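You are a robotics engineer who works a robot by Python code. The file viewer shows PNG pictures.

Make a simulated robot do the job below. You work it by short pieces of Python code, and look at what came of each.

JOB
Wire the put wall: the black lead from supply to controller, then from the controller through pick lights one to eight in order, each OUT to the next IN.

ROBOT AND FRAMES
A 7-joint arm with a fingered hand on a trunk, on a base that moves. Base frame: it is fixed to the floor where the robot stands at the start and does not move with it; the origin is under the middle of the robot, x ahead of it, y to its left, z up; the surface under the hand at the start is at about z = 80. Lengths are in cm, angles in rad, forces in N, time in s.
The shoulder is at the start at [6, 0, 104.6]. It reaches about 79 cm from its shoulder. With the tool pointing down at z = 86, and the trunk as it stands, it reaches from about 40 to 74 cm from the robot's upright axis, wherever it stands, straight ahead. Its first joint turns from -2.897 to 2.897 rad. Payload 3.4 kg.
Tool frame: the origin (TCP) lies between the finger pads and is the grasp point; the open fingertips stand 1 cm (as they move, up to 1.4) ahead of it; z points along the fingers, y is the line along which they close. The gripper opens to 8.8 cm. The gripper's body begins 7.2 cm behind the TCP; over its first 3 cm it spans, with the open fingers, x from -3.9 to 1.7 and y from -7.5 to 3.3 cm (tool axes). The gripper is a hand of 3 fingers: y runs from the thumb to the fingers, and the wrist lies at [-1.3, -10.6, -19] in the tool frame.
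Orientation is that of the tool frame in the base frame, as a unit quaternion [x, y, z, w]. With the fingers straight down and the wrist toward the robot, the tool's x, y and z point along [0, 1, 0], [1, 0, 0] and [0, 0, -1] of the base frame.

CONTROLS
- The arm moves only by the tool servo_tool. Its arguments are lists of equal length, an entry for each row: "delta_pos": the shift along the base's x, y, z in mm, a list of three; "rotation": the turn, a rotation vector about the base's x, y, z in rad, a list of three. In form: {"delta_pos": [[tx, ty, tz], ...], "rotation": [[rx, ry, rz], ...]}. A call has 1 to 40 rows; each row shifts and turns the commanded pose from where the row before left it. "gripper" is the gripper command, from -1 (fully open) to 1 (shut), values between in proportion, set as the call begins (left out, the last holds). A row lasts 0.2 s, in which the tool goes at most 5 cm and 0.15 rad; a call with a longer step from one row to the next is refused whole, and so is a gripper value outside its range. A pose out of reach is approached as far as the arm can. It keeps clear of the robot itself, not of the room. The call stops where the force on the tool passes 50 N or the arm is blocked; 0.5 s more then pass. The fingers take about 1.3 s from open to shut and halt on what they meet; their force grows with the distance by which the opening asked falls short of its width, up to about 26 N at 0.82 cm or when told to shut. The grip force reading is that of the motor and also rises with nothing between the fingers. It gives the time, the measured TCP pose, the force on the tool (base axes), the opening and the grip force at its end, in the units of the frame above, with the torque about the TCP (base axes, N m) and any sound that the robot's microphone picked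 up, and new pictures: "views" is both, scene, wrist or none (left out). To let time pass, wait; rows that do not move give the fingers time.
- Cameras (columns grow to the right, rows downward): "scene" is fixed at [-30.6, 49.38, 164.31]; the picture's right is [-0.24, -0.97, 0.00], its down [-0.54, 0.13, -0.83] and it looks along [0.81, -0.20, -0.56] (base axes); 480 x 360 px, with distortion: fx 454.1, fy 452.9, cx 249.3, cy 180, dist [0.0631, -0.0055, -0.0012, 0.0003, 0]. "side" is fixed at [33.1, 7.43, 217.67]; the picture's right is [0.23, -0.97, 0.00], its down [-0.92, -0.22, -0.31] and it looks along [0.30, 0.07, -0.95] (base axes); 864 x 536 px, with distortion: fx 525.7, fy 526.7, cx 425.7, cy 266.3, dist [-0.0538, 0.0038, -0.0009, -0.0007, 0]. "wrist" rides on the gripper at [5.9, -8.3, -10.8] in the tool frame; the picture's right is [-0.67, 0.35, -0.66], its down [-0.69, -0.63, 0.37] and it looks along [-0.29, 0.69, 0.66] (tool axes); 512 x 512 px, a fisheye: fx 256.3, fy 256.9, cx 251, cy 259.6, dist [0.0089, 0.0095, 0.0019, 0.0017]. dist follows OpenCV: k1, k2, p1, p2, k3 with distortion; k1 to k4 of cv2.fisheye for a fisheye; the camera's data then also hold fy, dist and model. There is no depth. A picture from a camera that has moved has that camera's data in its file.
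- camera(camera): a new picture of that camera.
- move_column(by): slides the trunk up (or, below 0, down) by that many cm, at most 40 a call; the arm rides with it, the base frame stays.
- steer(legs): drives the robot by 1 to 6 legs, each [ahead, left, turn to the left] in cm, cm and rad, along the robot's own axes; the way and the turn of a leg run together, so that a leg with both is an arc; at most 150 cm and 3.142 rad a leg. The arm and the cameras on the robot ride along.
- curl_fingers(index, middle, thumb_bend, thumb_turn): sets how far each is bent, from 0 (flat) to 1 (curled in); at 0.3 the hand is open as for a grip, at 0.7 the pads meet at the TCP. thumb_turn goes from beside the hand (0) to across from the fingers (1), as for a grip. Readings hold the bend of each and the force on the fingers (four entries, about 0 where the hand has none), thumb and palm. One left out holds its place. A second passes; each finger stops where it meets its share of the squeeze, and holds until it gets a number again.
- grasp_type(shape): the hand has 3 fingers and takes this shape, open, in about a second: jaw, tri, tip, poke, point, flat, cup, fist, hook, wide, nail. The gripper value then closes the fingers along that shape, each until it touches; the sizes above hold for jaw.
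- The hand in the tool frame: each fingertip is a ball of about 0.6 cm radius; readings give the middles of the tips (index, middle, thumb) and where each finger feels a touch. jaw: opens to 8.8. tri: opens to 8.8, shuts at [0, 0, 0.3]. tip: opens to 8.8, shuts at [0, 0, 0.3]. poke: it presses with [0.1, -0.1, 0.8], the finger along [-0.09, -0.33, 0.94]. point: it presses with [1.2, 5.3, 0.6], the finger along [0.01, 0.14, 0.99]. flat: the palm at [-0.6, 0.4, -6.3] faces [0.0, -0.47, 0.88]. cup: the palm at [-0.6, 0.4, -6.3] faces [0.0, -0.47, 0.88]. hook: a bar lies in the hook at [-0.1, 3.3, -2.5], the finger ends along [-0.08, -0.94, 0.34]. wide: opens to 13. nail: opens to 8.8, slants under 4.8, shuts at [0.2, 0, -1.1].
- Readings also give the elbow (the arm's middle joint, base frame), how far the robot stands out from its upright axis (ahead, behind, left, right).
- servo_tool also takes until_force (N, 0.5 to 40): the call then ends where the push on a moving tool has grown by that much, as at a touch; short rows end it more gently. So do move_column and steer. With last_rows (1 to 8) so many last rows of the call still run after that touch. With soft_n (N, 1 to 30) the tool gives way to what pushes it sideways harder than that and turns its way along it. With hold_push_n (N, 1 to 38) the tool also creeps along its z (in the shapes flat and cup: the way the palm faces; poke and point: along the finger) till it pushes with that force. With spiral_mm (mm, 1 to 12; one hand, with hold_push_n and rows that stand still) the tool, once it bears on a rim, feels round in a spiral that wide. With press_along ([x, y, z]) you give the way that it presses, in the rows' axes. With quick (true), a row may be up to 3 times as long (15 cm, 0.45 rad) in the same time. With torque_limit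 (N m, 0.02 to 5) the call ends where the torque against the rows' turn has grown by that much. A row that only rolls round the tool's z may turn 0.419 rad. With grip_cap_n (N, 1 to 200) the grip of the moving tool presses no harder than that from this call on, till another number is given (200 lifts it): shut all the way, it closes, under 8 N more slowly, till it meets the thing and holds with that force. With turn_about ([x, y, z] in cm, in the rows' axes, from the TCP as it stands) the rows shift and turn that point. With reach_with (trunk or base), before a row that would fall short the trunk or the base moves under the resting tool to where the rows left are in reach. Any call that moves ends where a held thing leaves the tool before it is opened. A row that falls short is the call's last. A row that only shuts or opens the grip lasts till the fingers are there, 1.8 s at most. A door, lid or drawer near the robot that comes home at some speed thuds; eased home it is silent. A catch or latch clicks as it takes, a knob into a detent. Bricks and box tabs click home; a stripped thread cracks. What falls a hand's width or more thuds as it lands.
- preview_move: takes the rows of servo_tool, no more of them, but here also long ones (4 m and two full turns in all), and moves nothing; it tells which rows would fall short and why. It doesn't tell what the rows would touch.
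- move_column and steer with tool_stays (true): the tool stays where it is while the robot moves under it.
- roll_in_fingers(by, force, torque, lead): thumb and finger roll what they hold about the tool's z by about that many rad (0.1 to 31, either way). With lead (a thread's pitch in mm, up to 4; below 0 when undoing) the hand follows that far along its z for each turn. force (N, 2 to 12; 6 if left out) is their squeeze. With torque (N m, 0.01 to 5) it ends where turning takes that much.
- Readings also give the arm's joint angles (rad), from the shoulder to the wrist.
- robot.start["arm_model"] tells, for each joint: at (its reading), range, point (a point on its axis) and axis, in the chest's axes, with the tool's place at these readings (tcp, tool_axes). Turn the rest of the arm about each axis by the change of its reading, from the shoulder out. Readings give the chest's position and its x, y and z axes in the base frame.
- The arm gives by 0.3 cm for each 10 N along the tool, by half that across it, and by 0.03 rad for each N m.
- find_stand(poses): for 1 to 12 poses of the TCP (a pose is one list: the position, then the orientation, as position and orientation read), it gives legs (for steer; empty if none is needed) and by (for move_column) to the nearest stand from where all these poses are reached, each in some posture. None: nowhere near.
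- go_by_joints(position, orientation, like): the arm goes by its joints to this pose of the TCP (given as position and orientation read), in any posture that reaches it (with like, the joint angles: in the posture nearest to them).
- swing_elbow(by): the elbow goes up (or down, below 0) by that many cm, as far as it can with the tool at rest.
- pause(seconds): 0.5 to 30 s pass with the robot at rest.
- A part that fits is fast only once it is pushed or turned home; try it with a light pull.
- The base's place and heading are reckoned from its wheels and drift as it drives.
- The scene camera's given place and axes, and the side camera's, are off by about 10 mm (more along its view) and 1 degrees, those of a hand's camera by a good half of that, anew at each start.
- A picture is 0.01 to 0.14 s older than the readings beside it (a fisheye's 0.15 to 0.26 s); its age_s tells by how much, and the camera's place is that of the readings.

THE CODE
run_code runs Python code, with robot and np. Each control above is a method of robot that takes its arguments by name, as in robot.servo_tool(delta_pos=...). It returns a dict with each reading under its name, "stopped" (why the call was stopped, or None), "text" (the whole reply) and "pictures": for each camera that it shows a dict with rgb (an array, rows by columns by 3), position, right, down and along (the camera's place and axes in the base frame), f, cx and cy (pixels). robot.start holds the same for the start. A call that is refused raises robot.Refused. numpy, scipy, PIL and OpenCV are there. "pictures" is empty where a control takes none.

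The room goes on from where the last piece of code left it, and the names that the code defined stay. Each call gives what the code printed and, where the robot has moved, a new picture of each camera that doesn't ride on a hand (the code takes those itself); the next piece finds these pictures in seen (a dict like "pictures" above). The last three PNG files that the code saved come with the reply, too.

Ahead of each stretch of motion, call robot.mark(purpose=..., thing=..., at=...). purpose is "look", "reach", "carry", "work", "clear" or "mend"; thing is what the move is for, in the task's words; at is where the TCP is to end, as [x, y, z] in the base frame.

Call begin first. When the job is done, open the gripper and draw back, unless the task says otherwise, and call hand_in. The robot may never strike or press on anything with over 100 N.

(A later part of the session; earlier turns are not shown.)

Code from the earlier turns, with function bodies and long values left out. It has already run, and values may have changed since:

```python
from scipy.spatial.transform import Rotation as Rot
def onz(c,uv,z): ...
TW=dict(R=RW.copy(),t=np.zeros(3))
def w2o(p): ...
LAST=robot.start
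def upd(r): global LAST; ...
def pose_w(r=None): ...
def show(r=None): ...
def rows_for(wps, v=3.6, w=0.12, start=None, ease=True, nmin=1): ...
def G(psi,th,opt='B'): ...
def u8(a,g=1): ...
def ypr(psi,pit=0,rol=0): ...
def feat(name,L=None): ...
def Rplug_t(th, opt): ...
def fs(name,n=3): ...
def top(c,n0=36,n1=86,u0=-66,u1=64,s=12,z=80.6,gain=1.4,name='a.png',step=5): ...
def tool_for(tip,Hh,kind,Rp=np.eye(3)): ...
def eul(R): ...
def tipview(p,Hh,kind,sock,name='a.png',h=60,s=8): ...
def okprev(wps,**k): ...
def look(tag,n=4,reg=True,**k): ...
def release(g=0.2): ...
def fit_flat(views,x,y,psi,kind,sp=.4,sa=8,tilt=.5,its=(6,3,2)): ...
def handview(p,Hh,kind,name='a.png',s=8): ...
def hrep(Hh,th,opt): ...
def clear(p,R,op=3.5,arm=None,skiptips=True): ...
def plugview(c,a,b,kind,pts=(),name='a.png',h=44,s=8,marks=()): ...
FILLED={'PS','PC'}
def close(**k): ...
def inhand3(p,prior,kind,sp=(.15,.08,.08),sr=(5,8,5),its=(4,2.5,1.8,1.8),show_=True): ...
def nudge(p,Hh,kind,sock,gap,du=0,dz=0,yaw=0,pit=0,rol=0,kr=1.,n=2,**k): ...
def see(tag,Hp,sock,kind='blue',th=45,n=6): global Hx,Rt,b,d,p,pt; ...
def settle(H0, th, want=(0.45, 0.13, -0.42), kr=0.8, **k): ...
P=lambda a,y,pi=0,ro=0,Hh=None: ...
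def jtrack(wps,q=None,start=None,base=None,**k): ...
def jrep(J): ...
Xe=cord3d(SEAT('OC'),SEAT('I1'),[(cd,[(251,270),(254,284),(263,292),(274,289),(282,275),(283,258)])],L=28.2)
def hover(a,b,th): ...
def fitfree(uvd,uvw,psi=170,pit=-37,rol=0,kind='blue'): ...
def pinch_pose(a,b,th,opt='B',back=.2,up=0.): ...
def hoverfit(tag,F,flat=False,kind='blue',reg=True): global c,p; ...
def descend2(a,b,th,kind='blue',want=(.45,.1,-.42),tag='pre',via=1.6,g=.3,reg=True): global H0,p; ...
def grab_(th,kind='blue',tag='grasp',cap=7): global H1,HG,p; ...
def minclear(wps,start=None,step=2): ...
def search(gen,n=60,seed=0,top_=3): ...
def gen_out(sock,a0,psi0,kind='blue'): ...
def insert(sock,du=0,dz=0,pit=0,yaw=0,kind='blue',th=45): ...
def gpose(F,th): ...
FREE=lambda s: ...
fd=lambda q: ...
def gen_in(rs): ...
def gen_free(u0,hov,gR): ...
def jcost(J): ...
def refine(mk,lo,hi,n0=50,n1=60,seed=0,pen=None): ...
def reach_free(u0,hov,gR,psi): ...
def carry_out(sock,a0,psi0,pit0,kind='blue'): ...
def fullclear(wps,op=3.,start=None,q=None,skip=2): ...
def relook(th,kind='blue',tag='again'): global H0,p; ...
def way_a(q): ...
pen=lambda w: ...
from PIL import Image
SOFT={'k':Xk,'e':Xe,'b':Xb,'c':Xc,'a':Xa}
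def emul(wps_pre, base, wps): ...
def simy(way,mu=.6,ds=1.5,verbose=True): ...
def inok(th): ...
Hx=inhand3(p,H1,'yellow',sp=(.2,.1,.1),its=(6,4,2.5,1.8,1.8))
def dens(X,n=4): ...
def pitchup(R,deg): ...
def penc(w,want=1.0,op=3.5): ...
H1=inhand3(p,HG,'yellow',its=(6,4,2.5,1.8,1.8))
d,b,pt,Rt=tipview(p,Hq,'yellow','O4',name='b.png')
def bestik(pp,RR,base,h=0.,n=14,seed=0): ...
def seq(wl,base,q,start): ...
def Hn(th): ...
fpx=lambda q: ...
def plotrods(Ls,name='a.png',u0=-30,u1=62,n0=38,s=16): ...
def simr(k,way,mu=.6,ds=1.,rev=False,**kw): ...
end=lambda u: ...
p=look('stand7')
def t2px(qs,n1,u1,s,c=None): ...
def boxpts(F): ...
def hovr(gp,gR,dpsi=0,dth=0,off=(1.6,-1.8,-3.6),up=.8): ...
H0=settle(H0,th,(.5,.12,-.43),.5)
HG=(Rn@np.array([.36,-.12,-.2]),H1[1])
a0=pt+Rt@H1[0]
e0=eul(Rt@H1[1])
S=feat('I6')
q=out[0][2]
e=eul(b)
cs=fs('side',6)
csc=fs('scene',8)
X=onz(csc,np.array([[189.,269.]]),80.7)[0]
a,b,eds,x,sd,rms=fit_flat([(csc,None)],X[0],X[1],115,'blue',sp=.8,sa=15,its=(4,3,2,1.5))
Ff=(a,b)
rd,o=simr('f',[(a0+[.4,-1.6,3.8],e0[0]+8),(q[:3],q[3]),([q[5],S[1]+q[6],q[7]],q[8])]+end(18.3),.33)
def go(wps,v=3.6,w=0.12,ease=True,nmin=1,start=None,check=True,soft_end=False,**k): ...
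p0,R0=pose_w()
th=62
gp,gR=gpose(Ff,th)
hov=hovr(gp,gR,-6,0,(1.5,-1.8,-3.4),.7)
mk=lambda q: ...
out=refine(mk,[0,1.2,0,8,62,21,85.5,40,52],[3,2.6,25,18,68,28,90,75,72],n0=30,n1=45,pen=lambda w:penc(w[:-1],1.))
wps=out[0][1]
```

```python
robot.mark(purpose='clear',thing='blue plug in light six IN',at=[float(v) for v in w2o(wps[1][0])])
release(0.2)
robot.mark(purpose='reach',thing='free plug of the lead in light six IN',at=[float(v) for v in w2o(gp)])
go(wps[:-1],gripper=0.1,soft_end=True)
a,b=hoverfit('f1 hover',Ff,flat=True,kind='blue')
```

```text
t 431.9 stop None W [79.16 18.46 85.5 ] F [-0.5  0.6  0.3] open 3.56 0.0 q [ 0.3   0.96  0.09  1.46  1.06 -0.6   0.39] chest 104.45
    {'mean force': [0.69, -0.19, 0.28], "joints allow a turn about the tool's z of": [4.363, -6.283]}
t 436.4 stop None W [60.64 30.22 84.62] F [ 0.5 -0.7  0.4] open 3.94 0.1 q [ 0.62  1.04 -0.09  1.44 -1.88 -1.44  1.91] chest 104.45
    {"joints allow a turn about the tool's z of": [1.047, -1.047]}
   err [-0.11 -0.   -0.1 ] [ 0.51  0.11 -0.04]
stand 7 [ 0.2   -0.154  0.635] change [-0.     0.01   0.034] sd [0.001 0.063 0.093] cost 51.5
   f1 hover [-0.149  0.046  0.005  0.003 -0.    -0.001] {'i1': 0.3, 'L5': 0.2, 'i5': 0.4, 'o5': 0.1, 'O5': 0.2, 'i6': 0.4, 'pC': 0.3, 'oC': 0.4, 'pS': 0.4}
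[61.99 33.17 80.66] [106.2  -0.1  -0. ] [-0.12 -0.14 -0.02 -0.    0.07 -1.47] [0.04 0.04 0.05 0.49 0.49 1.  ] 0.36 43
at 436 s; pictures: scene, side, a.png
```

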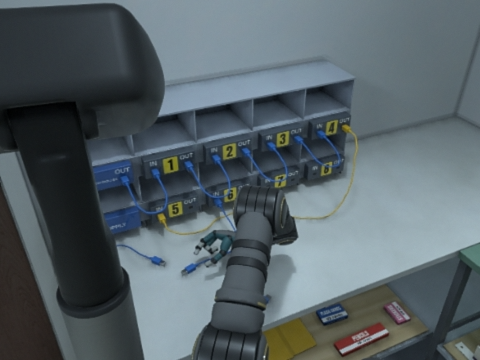

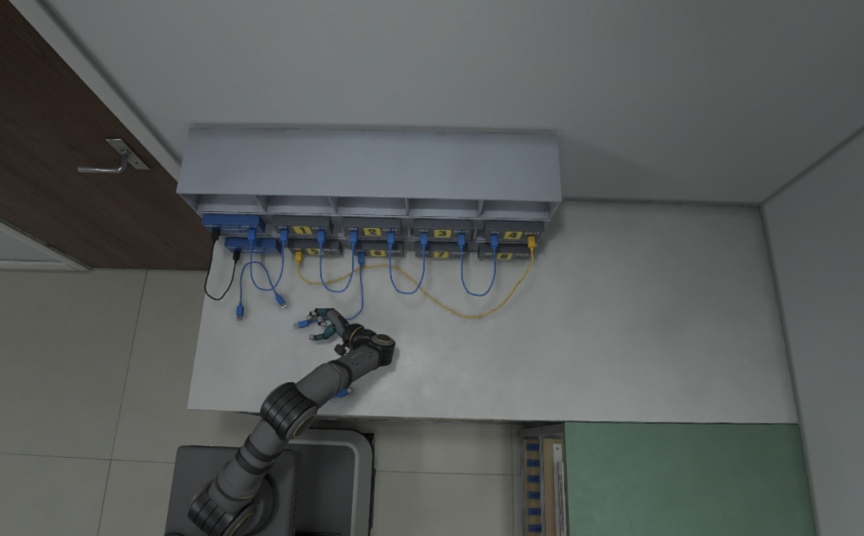

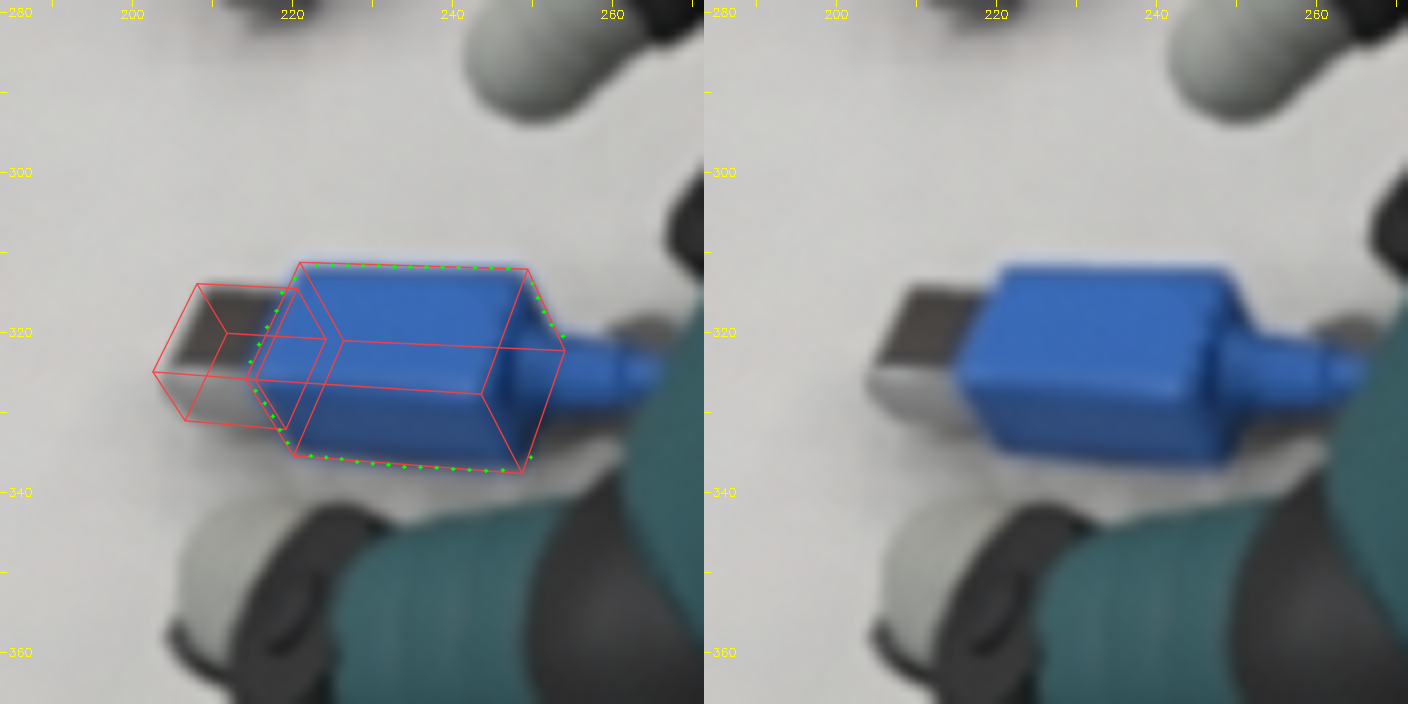

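```python
descend2(a,b,th,'blue',want=(.5,.1,-.41),g=.3,reg=True,tag='f1 pre')
print(inok(th))
def grab_(th,kind='blue',tag='grasp',cap=7):
    global p,HG,H1
    close(grip_cap_n=cap); p=look(tag,n=6,reg=False); T_=LAST['fingertips']; yc=(T_[0][1]+T_[2][1])/2*.7+H0[0][1]*.3
    HG=(H0[0]*[1,0,1]+[0,yc,0],H0[1]); H1=inhand3(p,HG,kind,its=(6,4,2.5,1.8,1.8)); hrep(H1,th,'B'); handview(p,H1,kind,'b.png'); HG=((HG[0]+H1[0])/2,H1[1])
if inok(th): grab_(th,'blue',cap=7)
```

```text
clear {'hard': (0.7, 6, 't'), 'f': (0.4, 6)}
t 437.8 stop None W [62.37 32.8  81.13] F [0.9 0.  0.2] open 3.1 0.1 q [ 0.56  1.18 -0.07  1.29 -1.9  -1.43  1.91] chest 104.45
    {"joints allow a turn about the tool's z of": [1.047, -0.698]}
   err [0.14 0.08 0.05] [-0.19 -0.25  0.42]
stand 7 [ 0.2   -0.173  0.616] change [-0.    -0.019 -0.018] sd [0.001 0.068 0.096] cost 49.9
   f1 pre [ 0.048  0.094  0.164  0.001 -0.006  0.003] {'L5': 0.2, 'i5': 0.2, 'o5': 0.2, 'O5': 0.4, 'pS': 0.0}
in hand: change [ 0.03 -0.04 -0.1 ] [ 0.2  0.9 -0.1] sd [0.05 0.05 0.06] [0.8 0.7 0.7] {'ft': 14, 'nt': 14, 'nb': 0, 'Ft': 9, 'Fn': 4, 'Rf': 4, 'Rt': 4, 'Nf': 5, 'Nn': 5, 'NF': 6} rms 0.26 thumb (array([-5.75, 10.  ]), 0.9571983218193054)
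  plug in hand: centre [ 0.62  0.12 -0.7 ] ypr [-0.6 -0.8  0.7]
[[0.0, 2.27, 0.25], [-0.73, -0.2, -3.95], [-0.02, -2.2, 0.23]] [0.0, 0.1, 0.0, 0.0, 0.0, 0.0]
False
at 438 s; pictures: scene, side, a.png
```

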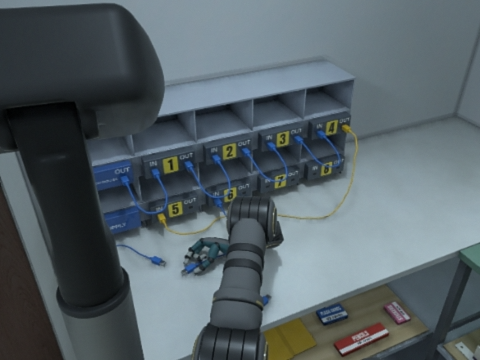

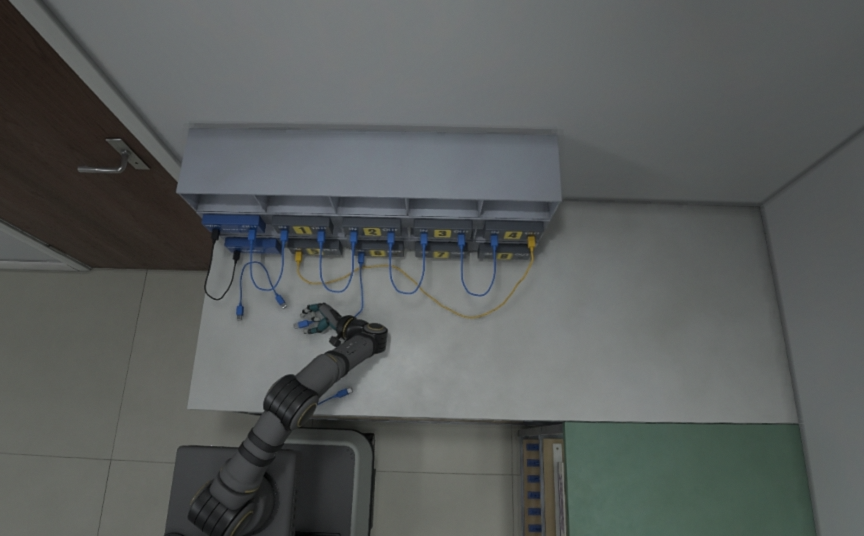

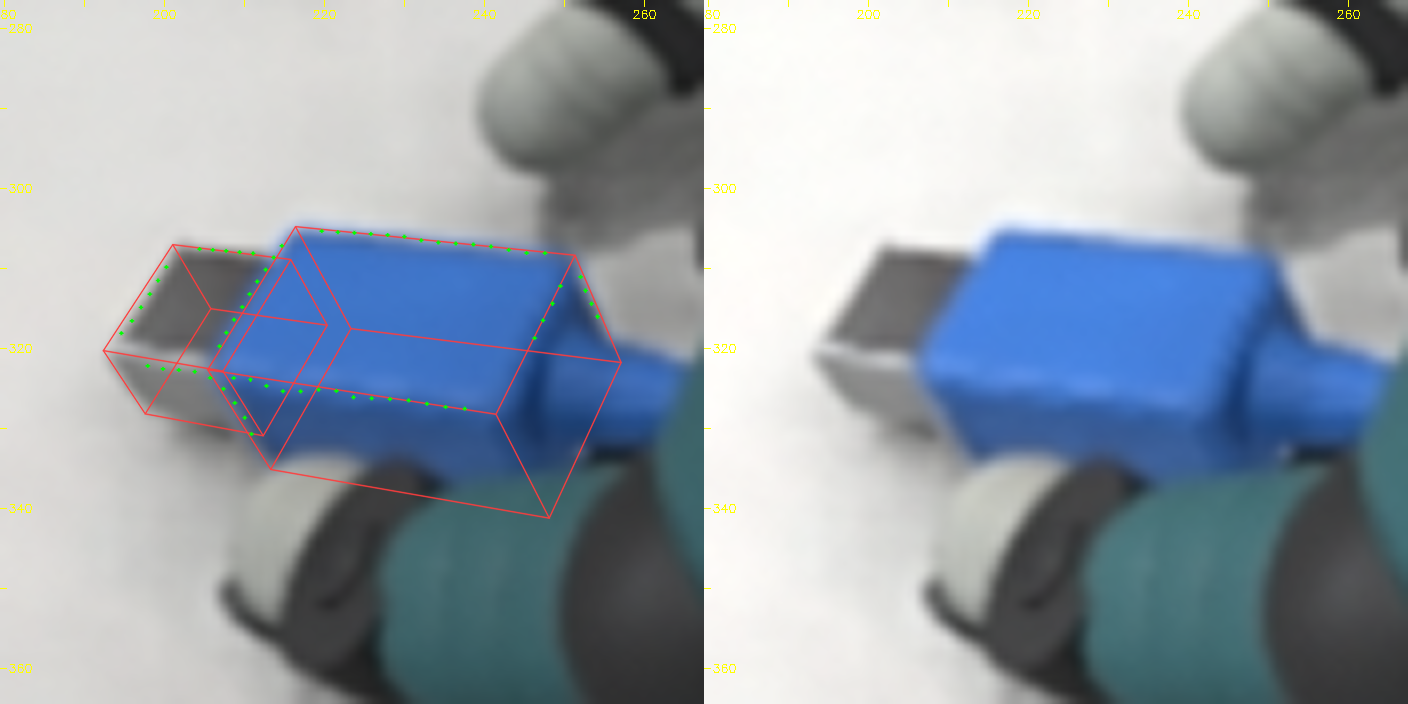

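```python
Rn=Rplug_t(th,'B'); H0=(Rn@np.array([.56,.2,-.58]),H0[1])
H0=settle(H0,th,(.5,.12,-.40),0.)
relook(th,'blue')
print(inok(th))
if inok(th): grab_(th,'blue',cap=7)
```

```text
settle [-0.09  0.03 -0.18] [-0.  0. -0.]
t 438.5 stop None W [62.21 32.85 80.9 ] F [0.3 0.5 0.4] open 3.1 0.0 q [ 0.56  1.18 -0.07  1.3  -1.9  -1.42  1.9 ] chest 104.45
    {"joints allow a turn about the tool's z of": [1.047, -0.873]}
in hand: change [-0.14 -0.13  0.04] [ 0.1 -0.9  0.8] sd [0.04 0.04 0.05] [0.8 0.6 0.7] {'ft': 6, 'nt': 12, 'nb': 0, 'Ft': 9, 'Fn': 5, 'Rf': 4, 'Rt': 6, 'Nf': 5, 'Nn': 6, 'NF': 6} rms 0.26 thumb (array([-5.75, 10.  ]), 0.9468041658401489)
  plug in hand: centre [ 0.36 -0.   -0.36] ypr [0.1 0.1 0.8]
[0.1, 0.1, 0.1, 0.1, 0.0, 0.0] None
True
t 440.2 stop None W [62.21 32.84 80.89] F [0.6 0.3 0.4] open 1.12 6.6 q [ 0.56  1.18 -0.07  1.3  -1.9  -1.42  1.9 ] chest 104.45
    {'mean force': [-0.1, -0.04, 0.13], 'touch': [[0.06, 0.9, 0.27], None, [0.0, -0.72, 0.33]], "joints allow a turn about the tool's z of": [1.047, -0.873]}
tips [[0.06, 1.21, 0.31], [-0.72, -0.27, -4.51], [-0.01, -1.13, 0.28]] forces [6.4, 0.0, 0.0, 0.0, 6.4, 0.1]
in hand: change [-0.09 -0.06  0.15] [-2.5  0.4  1. ] sd [0.04 0.04 0.05] [1.1 0.6 0.9] {'ft': 5, 'nt': 4, 'nb': 0, 'Ft': 9, 'Fn': 4, 'Rf': 4, 'Rt': 5, 'Nf': 5, 'Nn': 6, 'NF': 6} rms 0.27 thumb (array([-0.25, -2.25]), 0.9947628378868103)
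  plug in hand: centre [ 0.27 -0.09 -0.21] ypr [ 1.1 -0.3 -1.7]
at 440 s; pictures: scene, side, a.png, b.png
```

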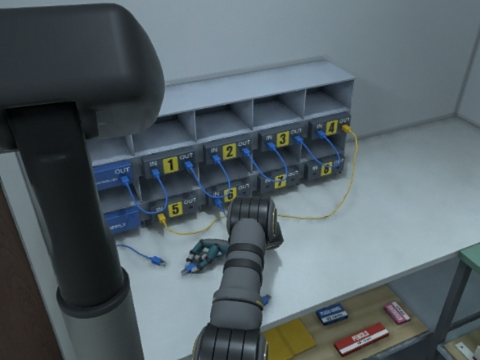

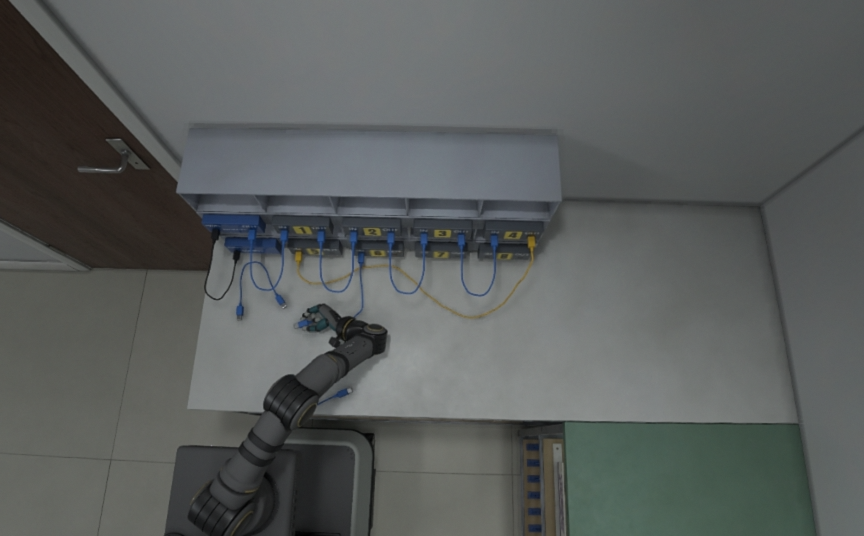

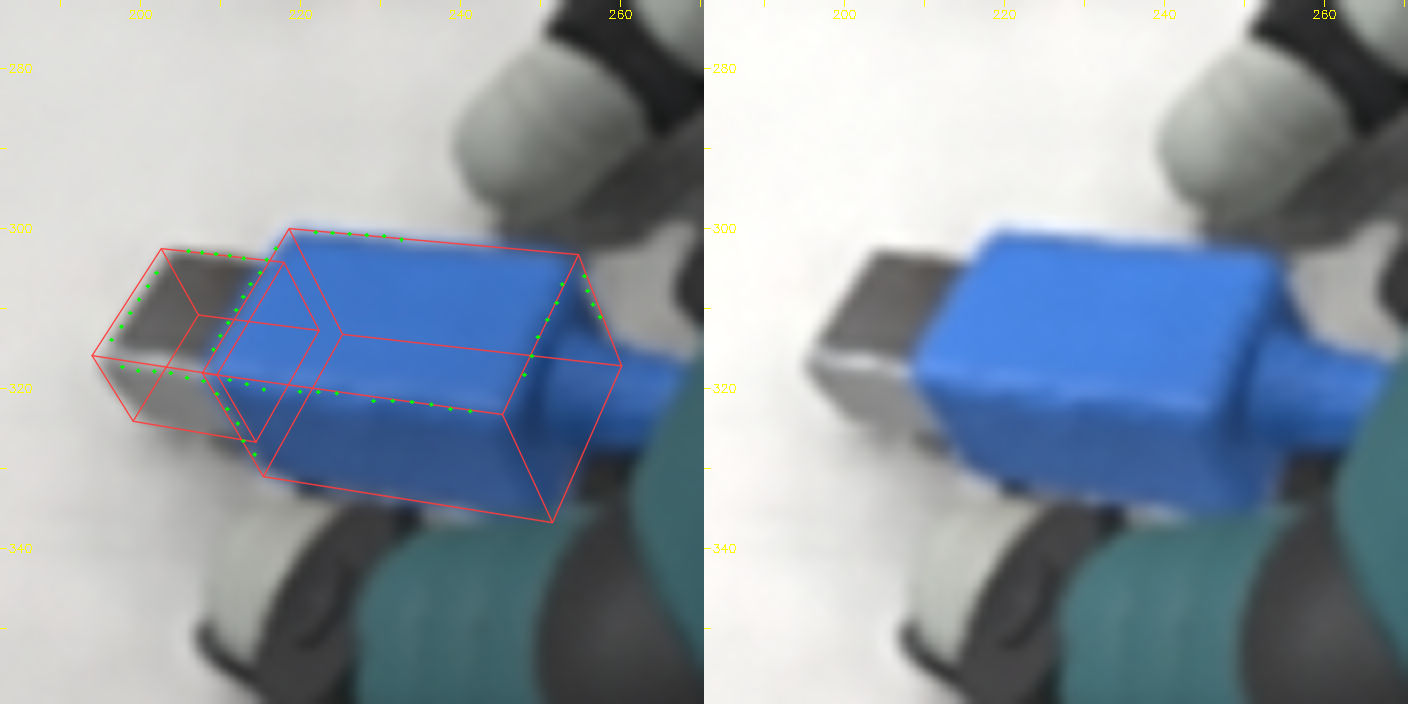

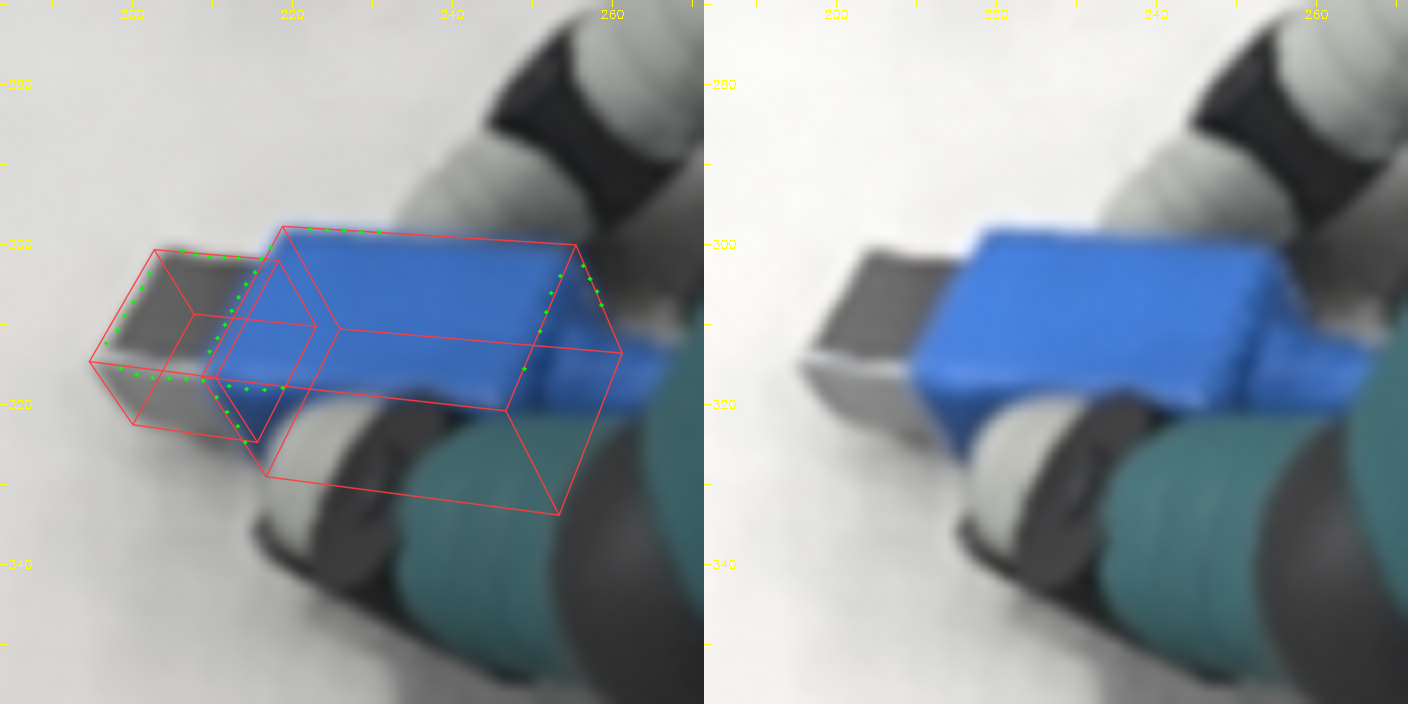

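```python
SOFT.pop('f'); pt,Rt=pose_w(); a0=pt+Rt@H1[0]; e0=eul(Rt@H1[1]); S=feat('O5')
mk=lambda q:[P(a0+[.4,-.6,3.],e0[0]-12,1),P([q[0],q[1],q[2]],q[3],q[4]),P([q[5],S[1]+q[6],q[7]],q[8],q[9]),P([74,S[1],85.],0,q[9]*.6),tool_for(S-[1.2,0,0],H1,'blue')]
out=refine(mk,[63,27,84.5,45,-4,67,0,84.5,8,0],[67,32,87,65,6,71,2.5,86,28,6],n0=25,n1=35,pen=lambda w:penc(w,1.,1.5))
wps=out[0][1]; m=fullclear(wps,1.5); print(m)
assert min(v[0][0] for v in m.values())>0
robot.mark(purpose='carry',thing='blue plug to light five OUT',at=[float(v) for v in w2o(wps[-1][0])])
go(wps,v=2.3,grip_cap_n=10.5,soft_end=True)
see('O5 front',H1,'O5','blue',th,n=4)
```

```text
8.3 [65. 31. 84. 48.  4. 71.  2. 85. 20.  5.]
n 19 len 3.68 vmax 0.21 lim 0.39 err 0.0 q [ 0.25  0.9   0.21  1.72  0.85 -0.86  0.73] elbow z min 8.0
    {'hard': 2.7, 'y': 1.6, 'e': -0.8}
8.35 [65. 31. 85. 51.  4. 71.  2. 85. 25.  4.]
n 19 len 3.67 vmax 0.22 lim 0.42 err 0.0 q [ 0.22  0.89  0.17  1.72  0.86 -0.85  0.75] elbow z min 8.0
    {'hard': 2.7, 'y': 1.7, 'e': -0.8}
{'hard': ((2.7, 7, 't'), 2), 'y': ((1.9, 11), 16), 'e': ((-0.8, 22), 18)}
Traceback (most recent call last):
  File "code219", line 5, in <module>
    assert min(v[0][0] for v in m.values())>0
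           ^^^^^^^^^^^^^^^^^^^^^^^^^^^^^^^^^^
AssertionError
at 440 s; pictures: none, as the robot has not moved
```

```python
print(Xe[::6].round(1).tolist())
Rf=ypr(*np.radians([-1.5,3,-2]))
wps=[P(a0+[.4,-.6,3.],e0[0]-12,1),P([65,31,84.8],50,5),P([70.5,S[1]+1.8,84.9],20,9,-2),P([74.3,S[1]+.2,85.],2,7,-2),tool_for(S-[1.2,0,0],H1,'blue',Rf)]
J=jtrack(wps,v=2.3); jrep(J); m=fullclear(wps,1.5); print(m)
assert min(v[0][0] for v in m.values())>-.4 and J['vmax']<.3
robot.mark(purpose='carry',thing='blue plug to light five OUT',at=[float(v) for v in w2o(wps[-1][0])])
go(wps,v=2.3,grip_cap_n=10.5,soft_end=True)
see('O5 front',H1,'O5','blue',th,n=4)
```

```text
[[78.1, 43.3, 100.3], [75.5, 43.3, 100.2], [72.8, 43.0, 99.7], [70.2, 42.5, 99.2], [67.8, 41.6, 98.6], [66.3, 39.7, 98.0], [66.6, 37.2, 97.8], [68.7, 35.6, 98.2], [71.2, 35.0, 98.9], [73.8, 35.1, 99.7], [76.4, 35.3, 100.3]]
n 19 len 3.61 vmax 0.2 lim 0.4 err 0.0 q [ 0.3   0.95  0.29  1.7   0.8  -0.99  0.74] elbow z min 8.0
{'hard': ((2.6, 7, 't'), 2), 'y': ((1.7, 11), 16), 'e': ((-0.1, 22), 18)}
t 444.7 stop None W [76.82 26.56 85.33] F [-0.3 -0.1 -0.5] open 1.11 10.8 q [ 0.29  0.94  0.27  1.71  0.81 -0.97  0.75] chest 104.45
    {'touch': [[0.1, 0.89, 0.3], None, [0.08, -0.7, 0.34]], "joints allow a turn about the tool's z of": [3.84, -5.934]}
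   err [ 0.07  0.07 -0.01] [0.18 0.14 0.22]
stand 7 [ 0.2   -0.14   0.596] change [-0.     0.033 -0.021] sd [0.001 0.069 0.094] cost 49.2
   O5 front [-0.105  0.029 -0.044  0.    -0.    -0.001] {'i2': 0.6, 'i3': 0.3, 'L5': 0.3, 'i5': 0.3, 'o5': 0.3, 'O5': 0.7, 'i6': 0.3, 'o6': 0.2, 'O6': 0.3, 'L7': 0.1, 'i7': 0.3, 'I7': 0.2, 'L8': 0.2}
in hand: change [ 0.05 -0.08  0.12] [ 1.5 -3.2 -0.4] sd [0.04 0.04 0.05] [1.2 0.7 1. ] {'ft': 5, 'nt': 3, 'nb': 0, 'Ft': 9, 'Fn': 3, 'Rf': 4, 'Rt': 5, 'Nf': 4, 'Nn': 6, 'NF': 6} rms 0.29 thumb (array([-1.  , -4.25]), 0.9873342514038086)
  plug in hand: centre [ 0.37 -0.13 -0.17] ypr [ 0.8  2.9 -0.2]
tip - socket [-1.32 -0.01  0.11] plug ypr [-1.7  6.2 -0.3] | tool seen - read [-0.24 -0.06 -0.07]
[[0.06, 1.21, 0.31], [-0.69, -0.25, -4.84], [0.07, -1.04, 0.22]] [9.9, 0.0, 0.1, 0.0, 10.0, 0.1]
at 445 s; pictures: scene, side, a.png
```

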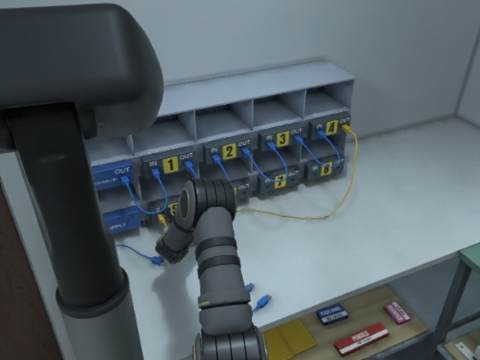

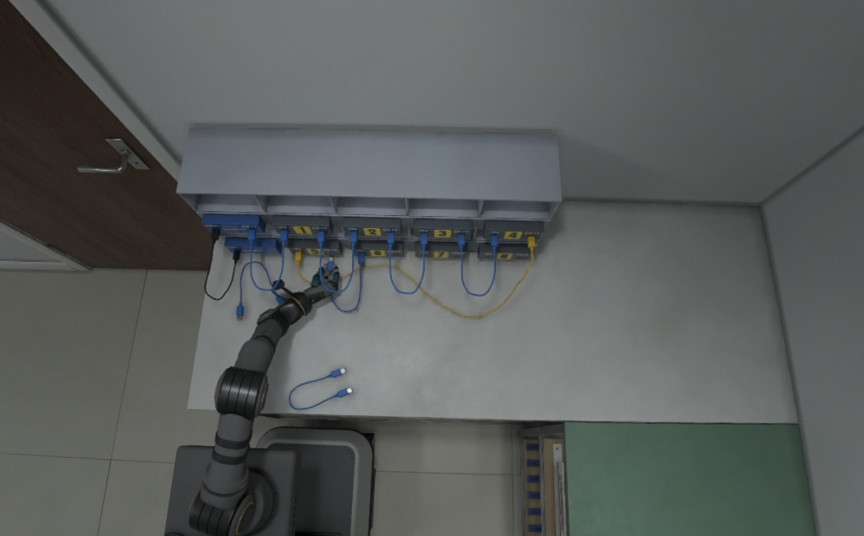

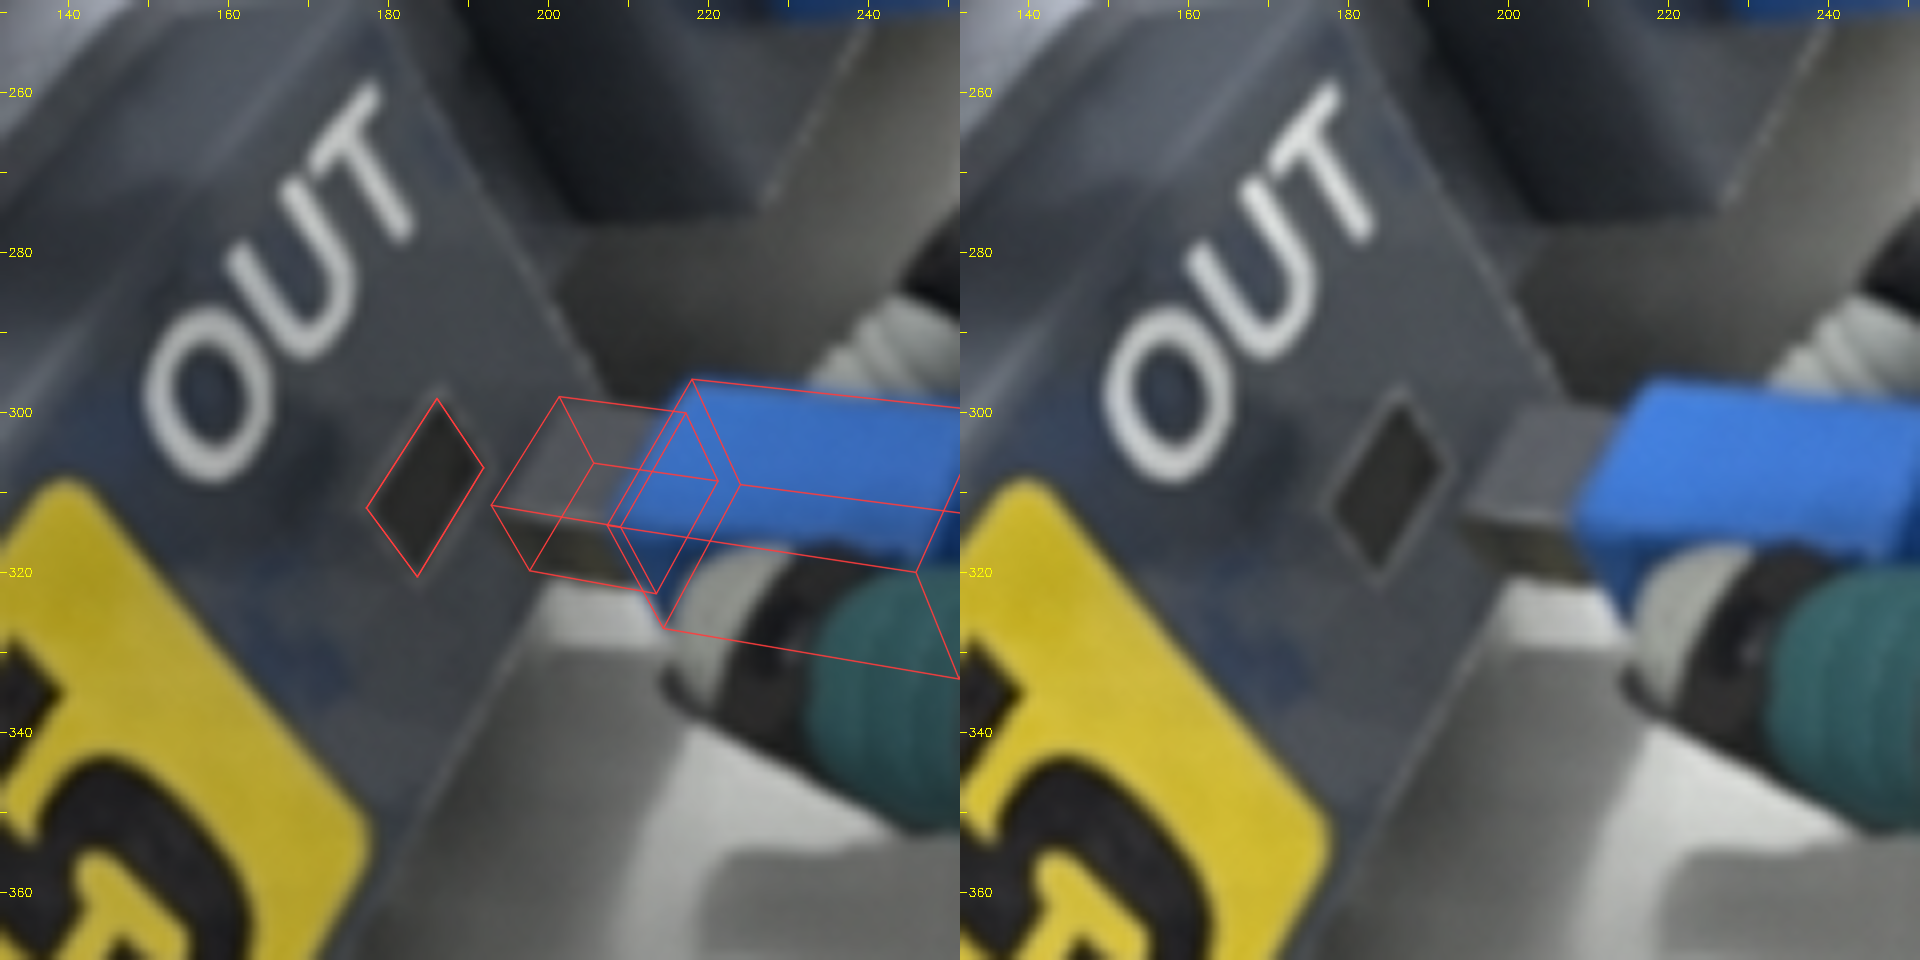

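```python
Hp=Hx
nudge(p,Hx,'blue','O5',.3,du=-.05,dz=-.05,yaw=-2.8,pit=1.8,rol=-1,n=3,kr=.95)
see('O5 near',Hx,'O5','blue',th)
_=tipview(p,Hp,'blue','O5',name=None); print(clear(*pose_w(),1.5))
```

```text
nudge [1.02 0.02 0.05] [-0.5  4.2 -1.1]
t 445.7 stop None W [77.65 26.46 85.36] F [-0.  -0.5  0. ] open 1.11 10.9 q [ 0.27  0.95  0.27  1.63  0.93 -0.92  0.59] chest 104.45
    {'touch': [[0.04, 0.89, 0.35], None, [0.02, -0.68, 0.33]], "joints allow a turn about the tool's z of": [3.84, -6.283]}
stand 7 [ 0.199 -0.121  0.669] change [-0.001  0.02   0.074] sd [0.001 0.071 0.094] cost 53.4
   O5 near [-0.22  -0.094 -0.011  0.002 -0.006  0.002] {'i2': 0.7, 'L5': 0.2, 'i5': 0.4, 'o5': 0.3, 'i6': 0.3, 'o6': 0.2, 'O6': 0.4, 'L7': 0.3, 'i7': 0.4, 'I7': 0.5}
in hand: change [ 0.07 -0.08  0.11] [-0.2 -0.9  0.5] sd [0.03 0.04 0.05] [1.4 0.7 1.2] {'ft': 5, 'nt': 3, 'nb': 0, 'Ft': 9, 'Fn': 3, 'Rf': 4, 'Rt': 6, 'Nf': 0, 'Nn': 5, 'NF': 5} rms 0.23 thumb (array([-1.  , -4.25]), 0.9870684742927551)
  plug in hand: centre [ 0.38 -0.14 -0.18] ypr [ 1.3  3.7 -0.4]
tip - socket [-0.35 -0.01  0.  ] plug ypr [-2.   3.4 -1.1] | tool seen - read [-0.07  0.09 -0.05]
[[0.06, 1.21, 0.31], [-0.69, -0.25, -4.84], [0.07, -1.04, 0.22]] [10.0, 0.1, 0.0, 0.0, 10.0, 0.0]
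tip - socket [-0.36 -0.03 -0.02] plug ypr [-2.6  2.5 -0.9] | tool seen - read [-0.07  0.09 -0.05]
{'hard': (2.0, 11, '5'), 'e': (0.1, 22)}
at 446 s; pictures: scene, side, a.png
```

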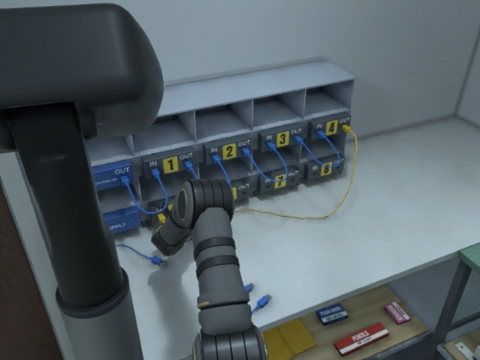

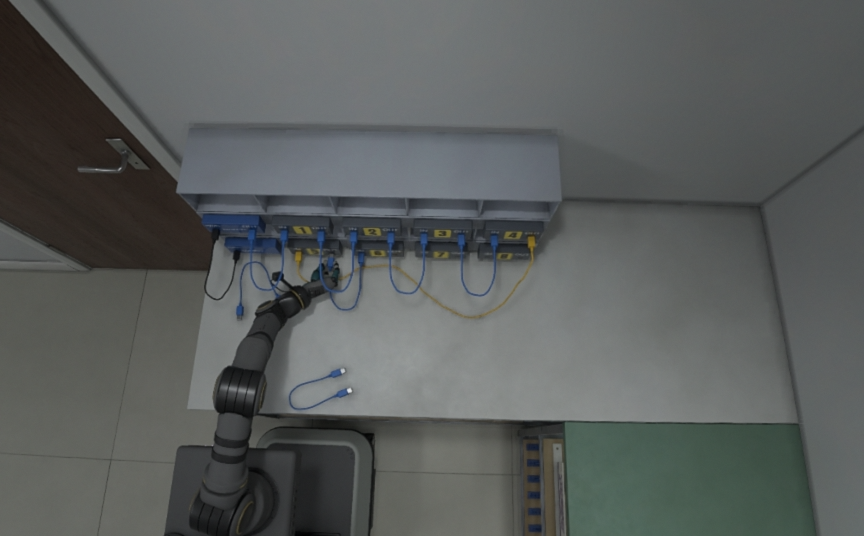

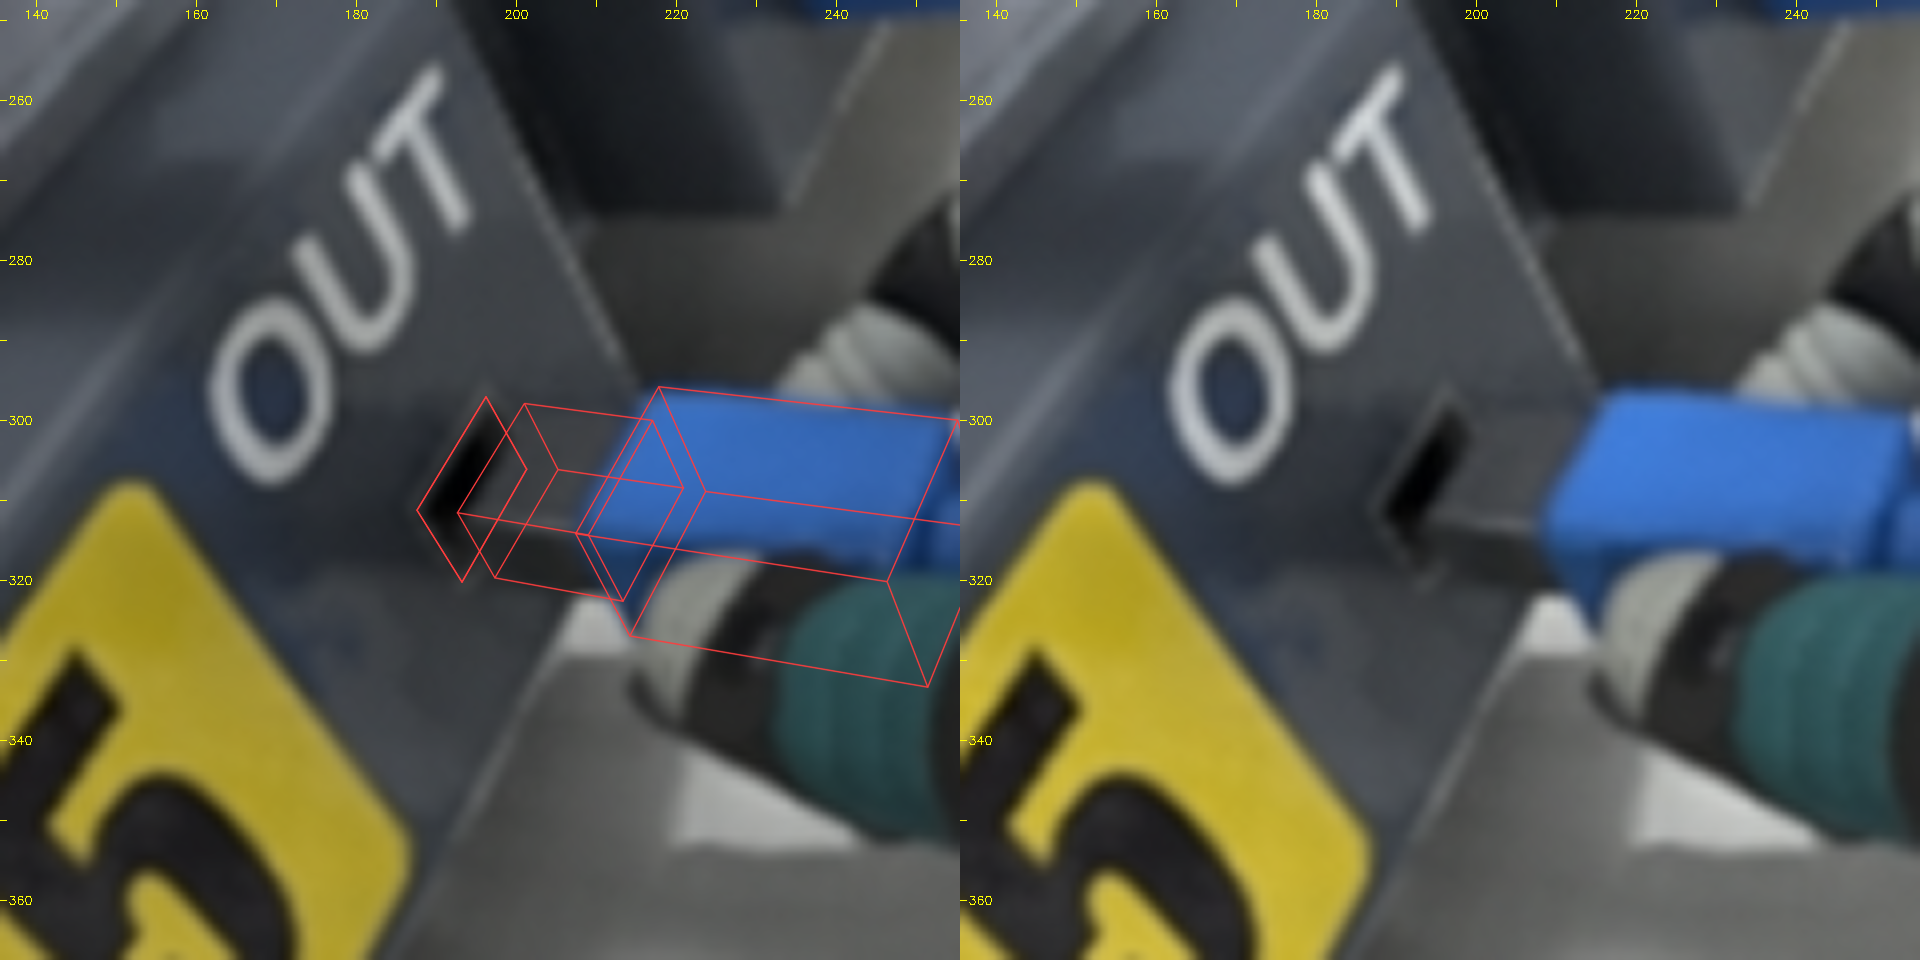

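```python
robot.mark(purpose='work',thing='blue plug into light five OUT',at=[float(v) for v in w2o(pose_w()[0]+[1.55,0,0])])
ok=insert('O5',du=-.03,dz=-.03,pit=-1.8,yaw=-.7,kind='blue',th=th); print(ok,FILLED)
```

```text
t 449.0 stop stopped in row 14: the force on the tool changed by as much as was asked; the commanded pose now lies on the row's line, as far along as the tool got W [78.62 26.46 85.47] F [-2.1 -0.1 -0.6] open 1.16 10.5 q [ 0.26  0.97  0.27  1.57  1.   -0.9   0.5 ] chest 104.45
    {'touch': [[0.08, 0.83, 0.38], None, [0.09, -0.74, 0.18]], "joints allow a turn about the tool's z of": [4.014, -6.283], 'stopped in row 14': "the force on the tool changed by as much as was asked; the commanded pose now lies on the row's line, as far along as the tool got"}
stand 7 [ 0.2   -0.106  0.64 ] change [ 0.001  0.014 -0.029] sd [0.001 0.073 0.094] cost 57.0
   O5 fed [ 0.164 -0.005 -0.052  0.003 -0.002  0.   ] {'i2': 1.0, 'L5': 0.4, 'i5': 0.3, 'o5': 0.3, 'i6': 0.6, 'o6': 0.3, 'O6': 0.4, 'L7': 0.2, 'i7': 0.6, 'I7': 0.2}
in hand: change [-0.   -0.09  0.09] [ 1.5 -1.8  1.8] sd [0.03 0.04 0.05] [1.2 0.8 1.3] {'ft': 5, 'nt': 4, 'nb': 0, 'Ft': 9, 'Fn': 4, 'Rf': 4, 'Rt': 5, 'Nf': 1, 'Nn': 2, 'NF': 0} rms 0.23 thumb (array([-0.25, -4.  ]), 0.984247088432312)
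  plug in hand: centre [ 0.31 -0.15 -0.2 ] ypr [3.1 5.6 1. ]
tip - socket [ 0.72 -0.05  0.04] plug ypr [-0.9  3.1  0. ] | tool seen - read [ 0.04  0.04 -0.09]
[[0.06, 1.21, 0.31], [-0.69, -0.25, -4.84], [0.07, -1.04, 0.22]] [10.5, 0.1, 0.0, 0.0, 10.3, 0.0]
t 452.3 stop stopped in row 13: the force on the tool changed by as much as was asked; the commanded pose now lies on the row's line, as far along as the tool got W [79.36 26.51 85.61] F [-7.9  0.7  0.7] open 0.99 26.0 q [ 0.25  0.99  0.28  1.52  1.03 -0.9   0.46] chest 104.41
    {'touch': [[0.06, 1.0, 0.35], None, [-0.14, -0.67, 0.23]], "joints allow a turn about the tool's z of": [4.014, -6.283], 'heard': 'snap', 'stopped in row 13': "the force on the tool changed by as much as was asked; the commanded pose now lies on the row's line, as far along as the tool got"}
t 453.4 stop None W [79.21 26.36 85.64] F [ 6.4 -0.7  1. ] open 1.0 26.1 q [ 0.25  0.98  0.27  1.54  1.02 -0.9   0.48] chest 104.33
    {'mean force': [5.61, 0.88, 0.91], 'touch': [[0.01, 0.95, 0.31], None, [0.04, -0.52, 0.15]], "joints allow a turn about the tool's z of": [4.014, -6.283]}
PULL 0.68 [ 5.7 -0.3  0.9] None
stand 7 [ 0.2   -0.088  0.623] change [ 0.001  0.018 -0.017] sd [0.001 0.075 0.094] cost 58.4
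   O5 home [ 0.144 -0.123  0.035  0.003 -0.002  0.001] {'i2': 1.4, 'L5': 0.4, 'i5': 0.2, 'o5': 0.3, 'i6': 0.4, 'o6': 0.3, 'O6': 0.4, 'L7': 0.3, 'i7': 0.3}
True {'O1', 'I2', 'O2', 'I5', 'O4', 'O5', 'OC', 'PC', 'O3', 'PS', 'I1', 'I3', 'I6', 'I4'}
at 453 s; pictures: scene, side, b.png, a.png
```

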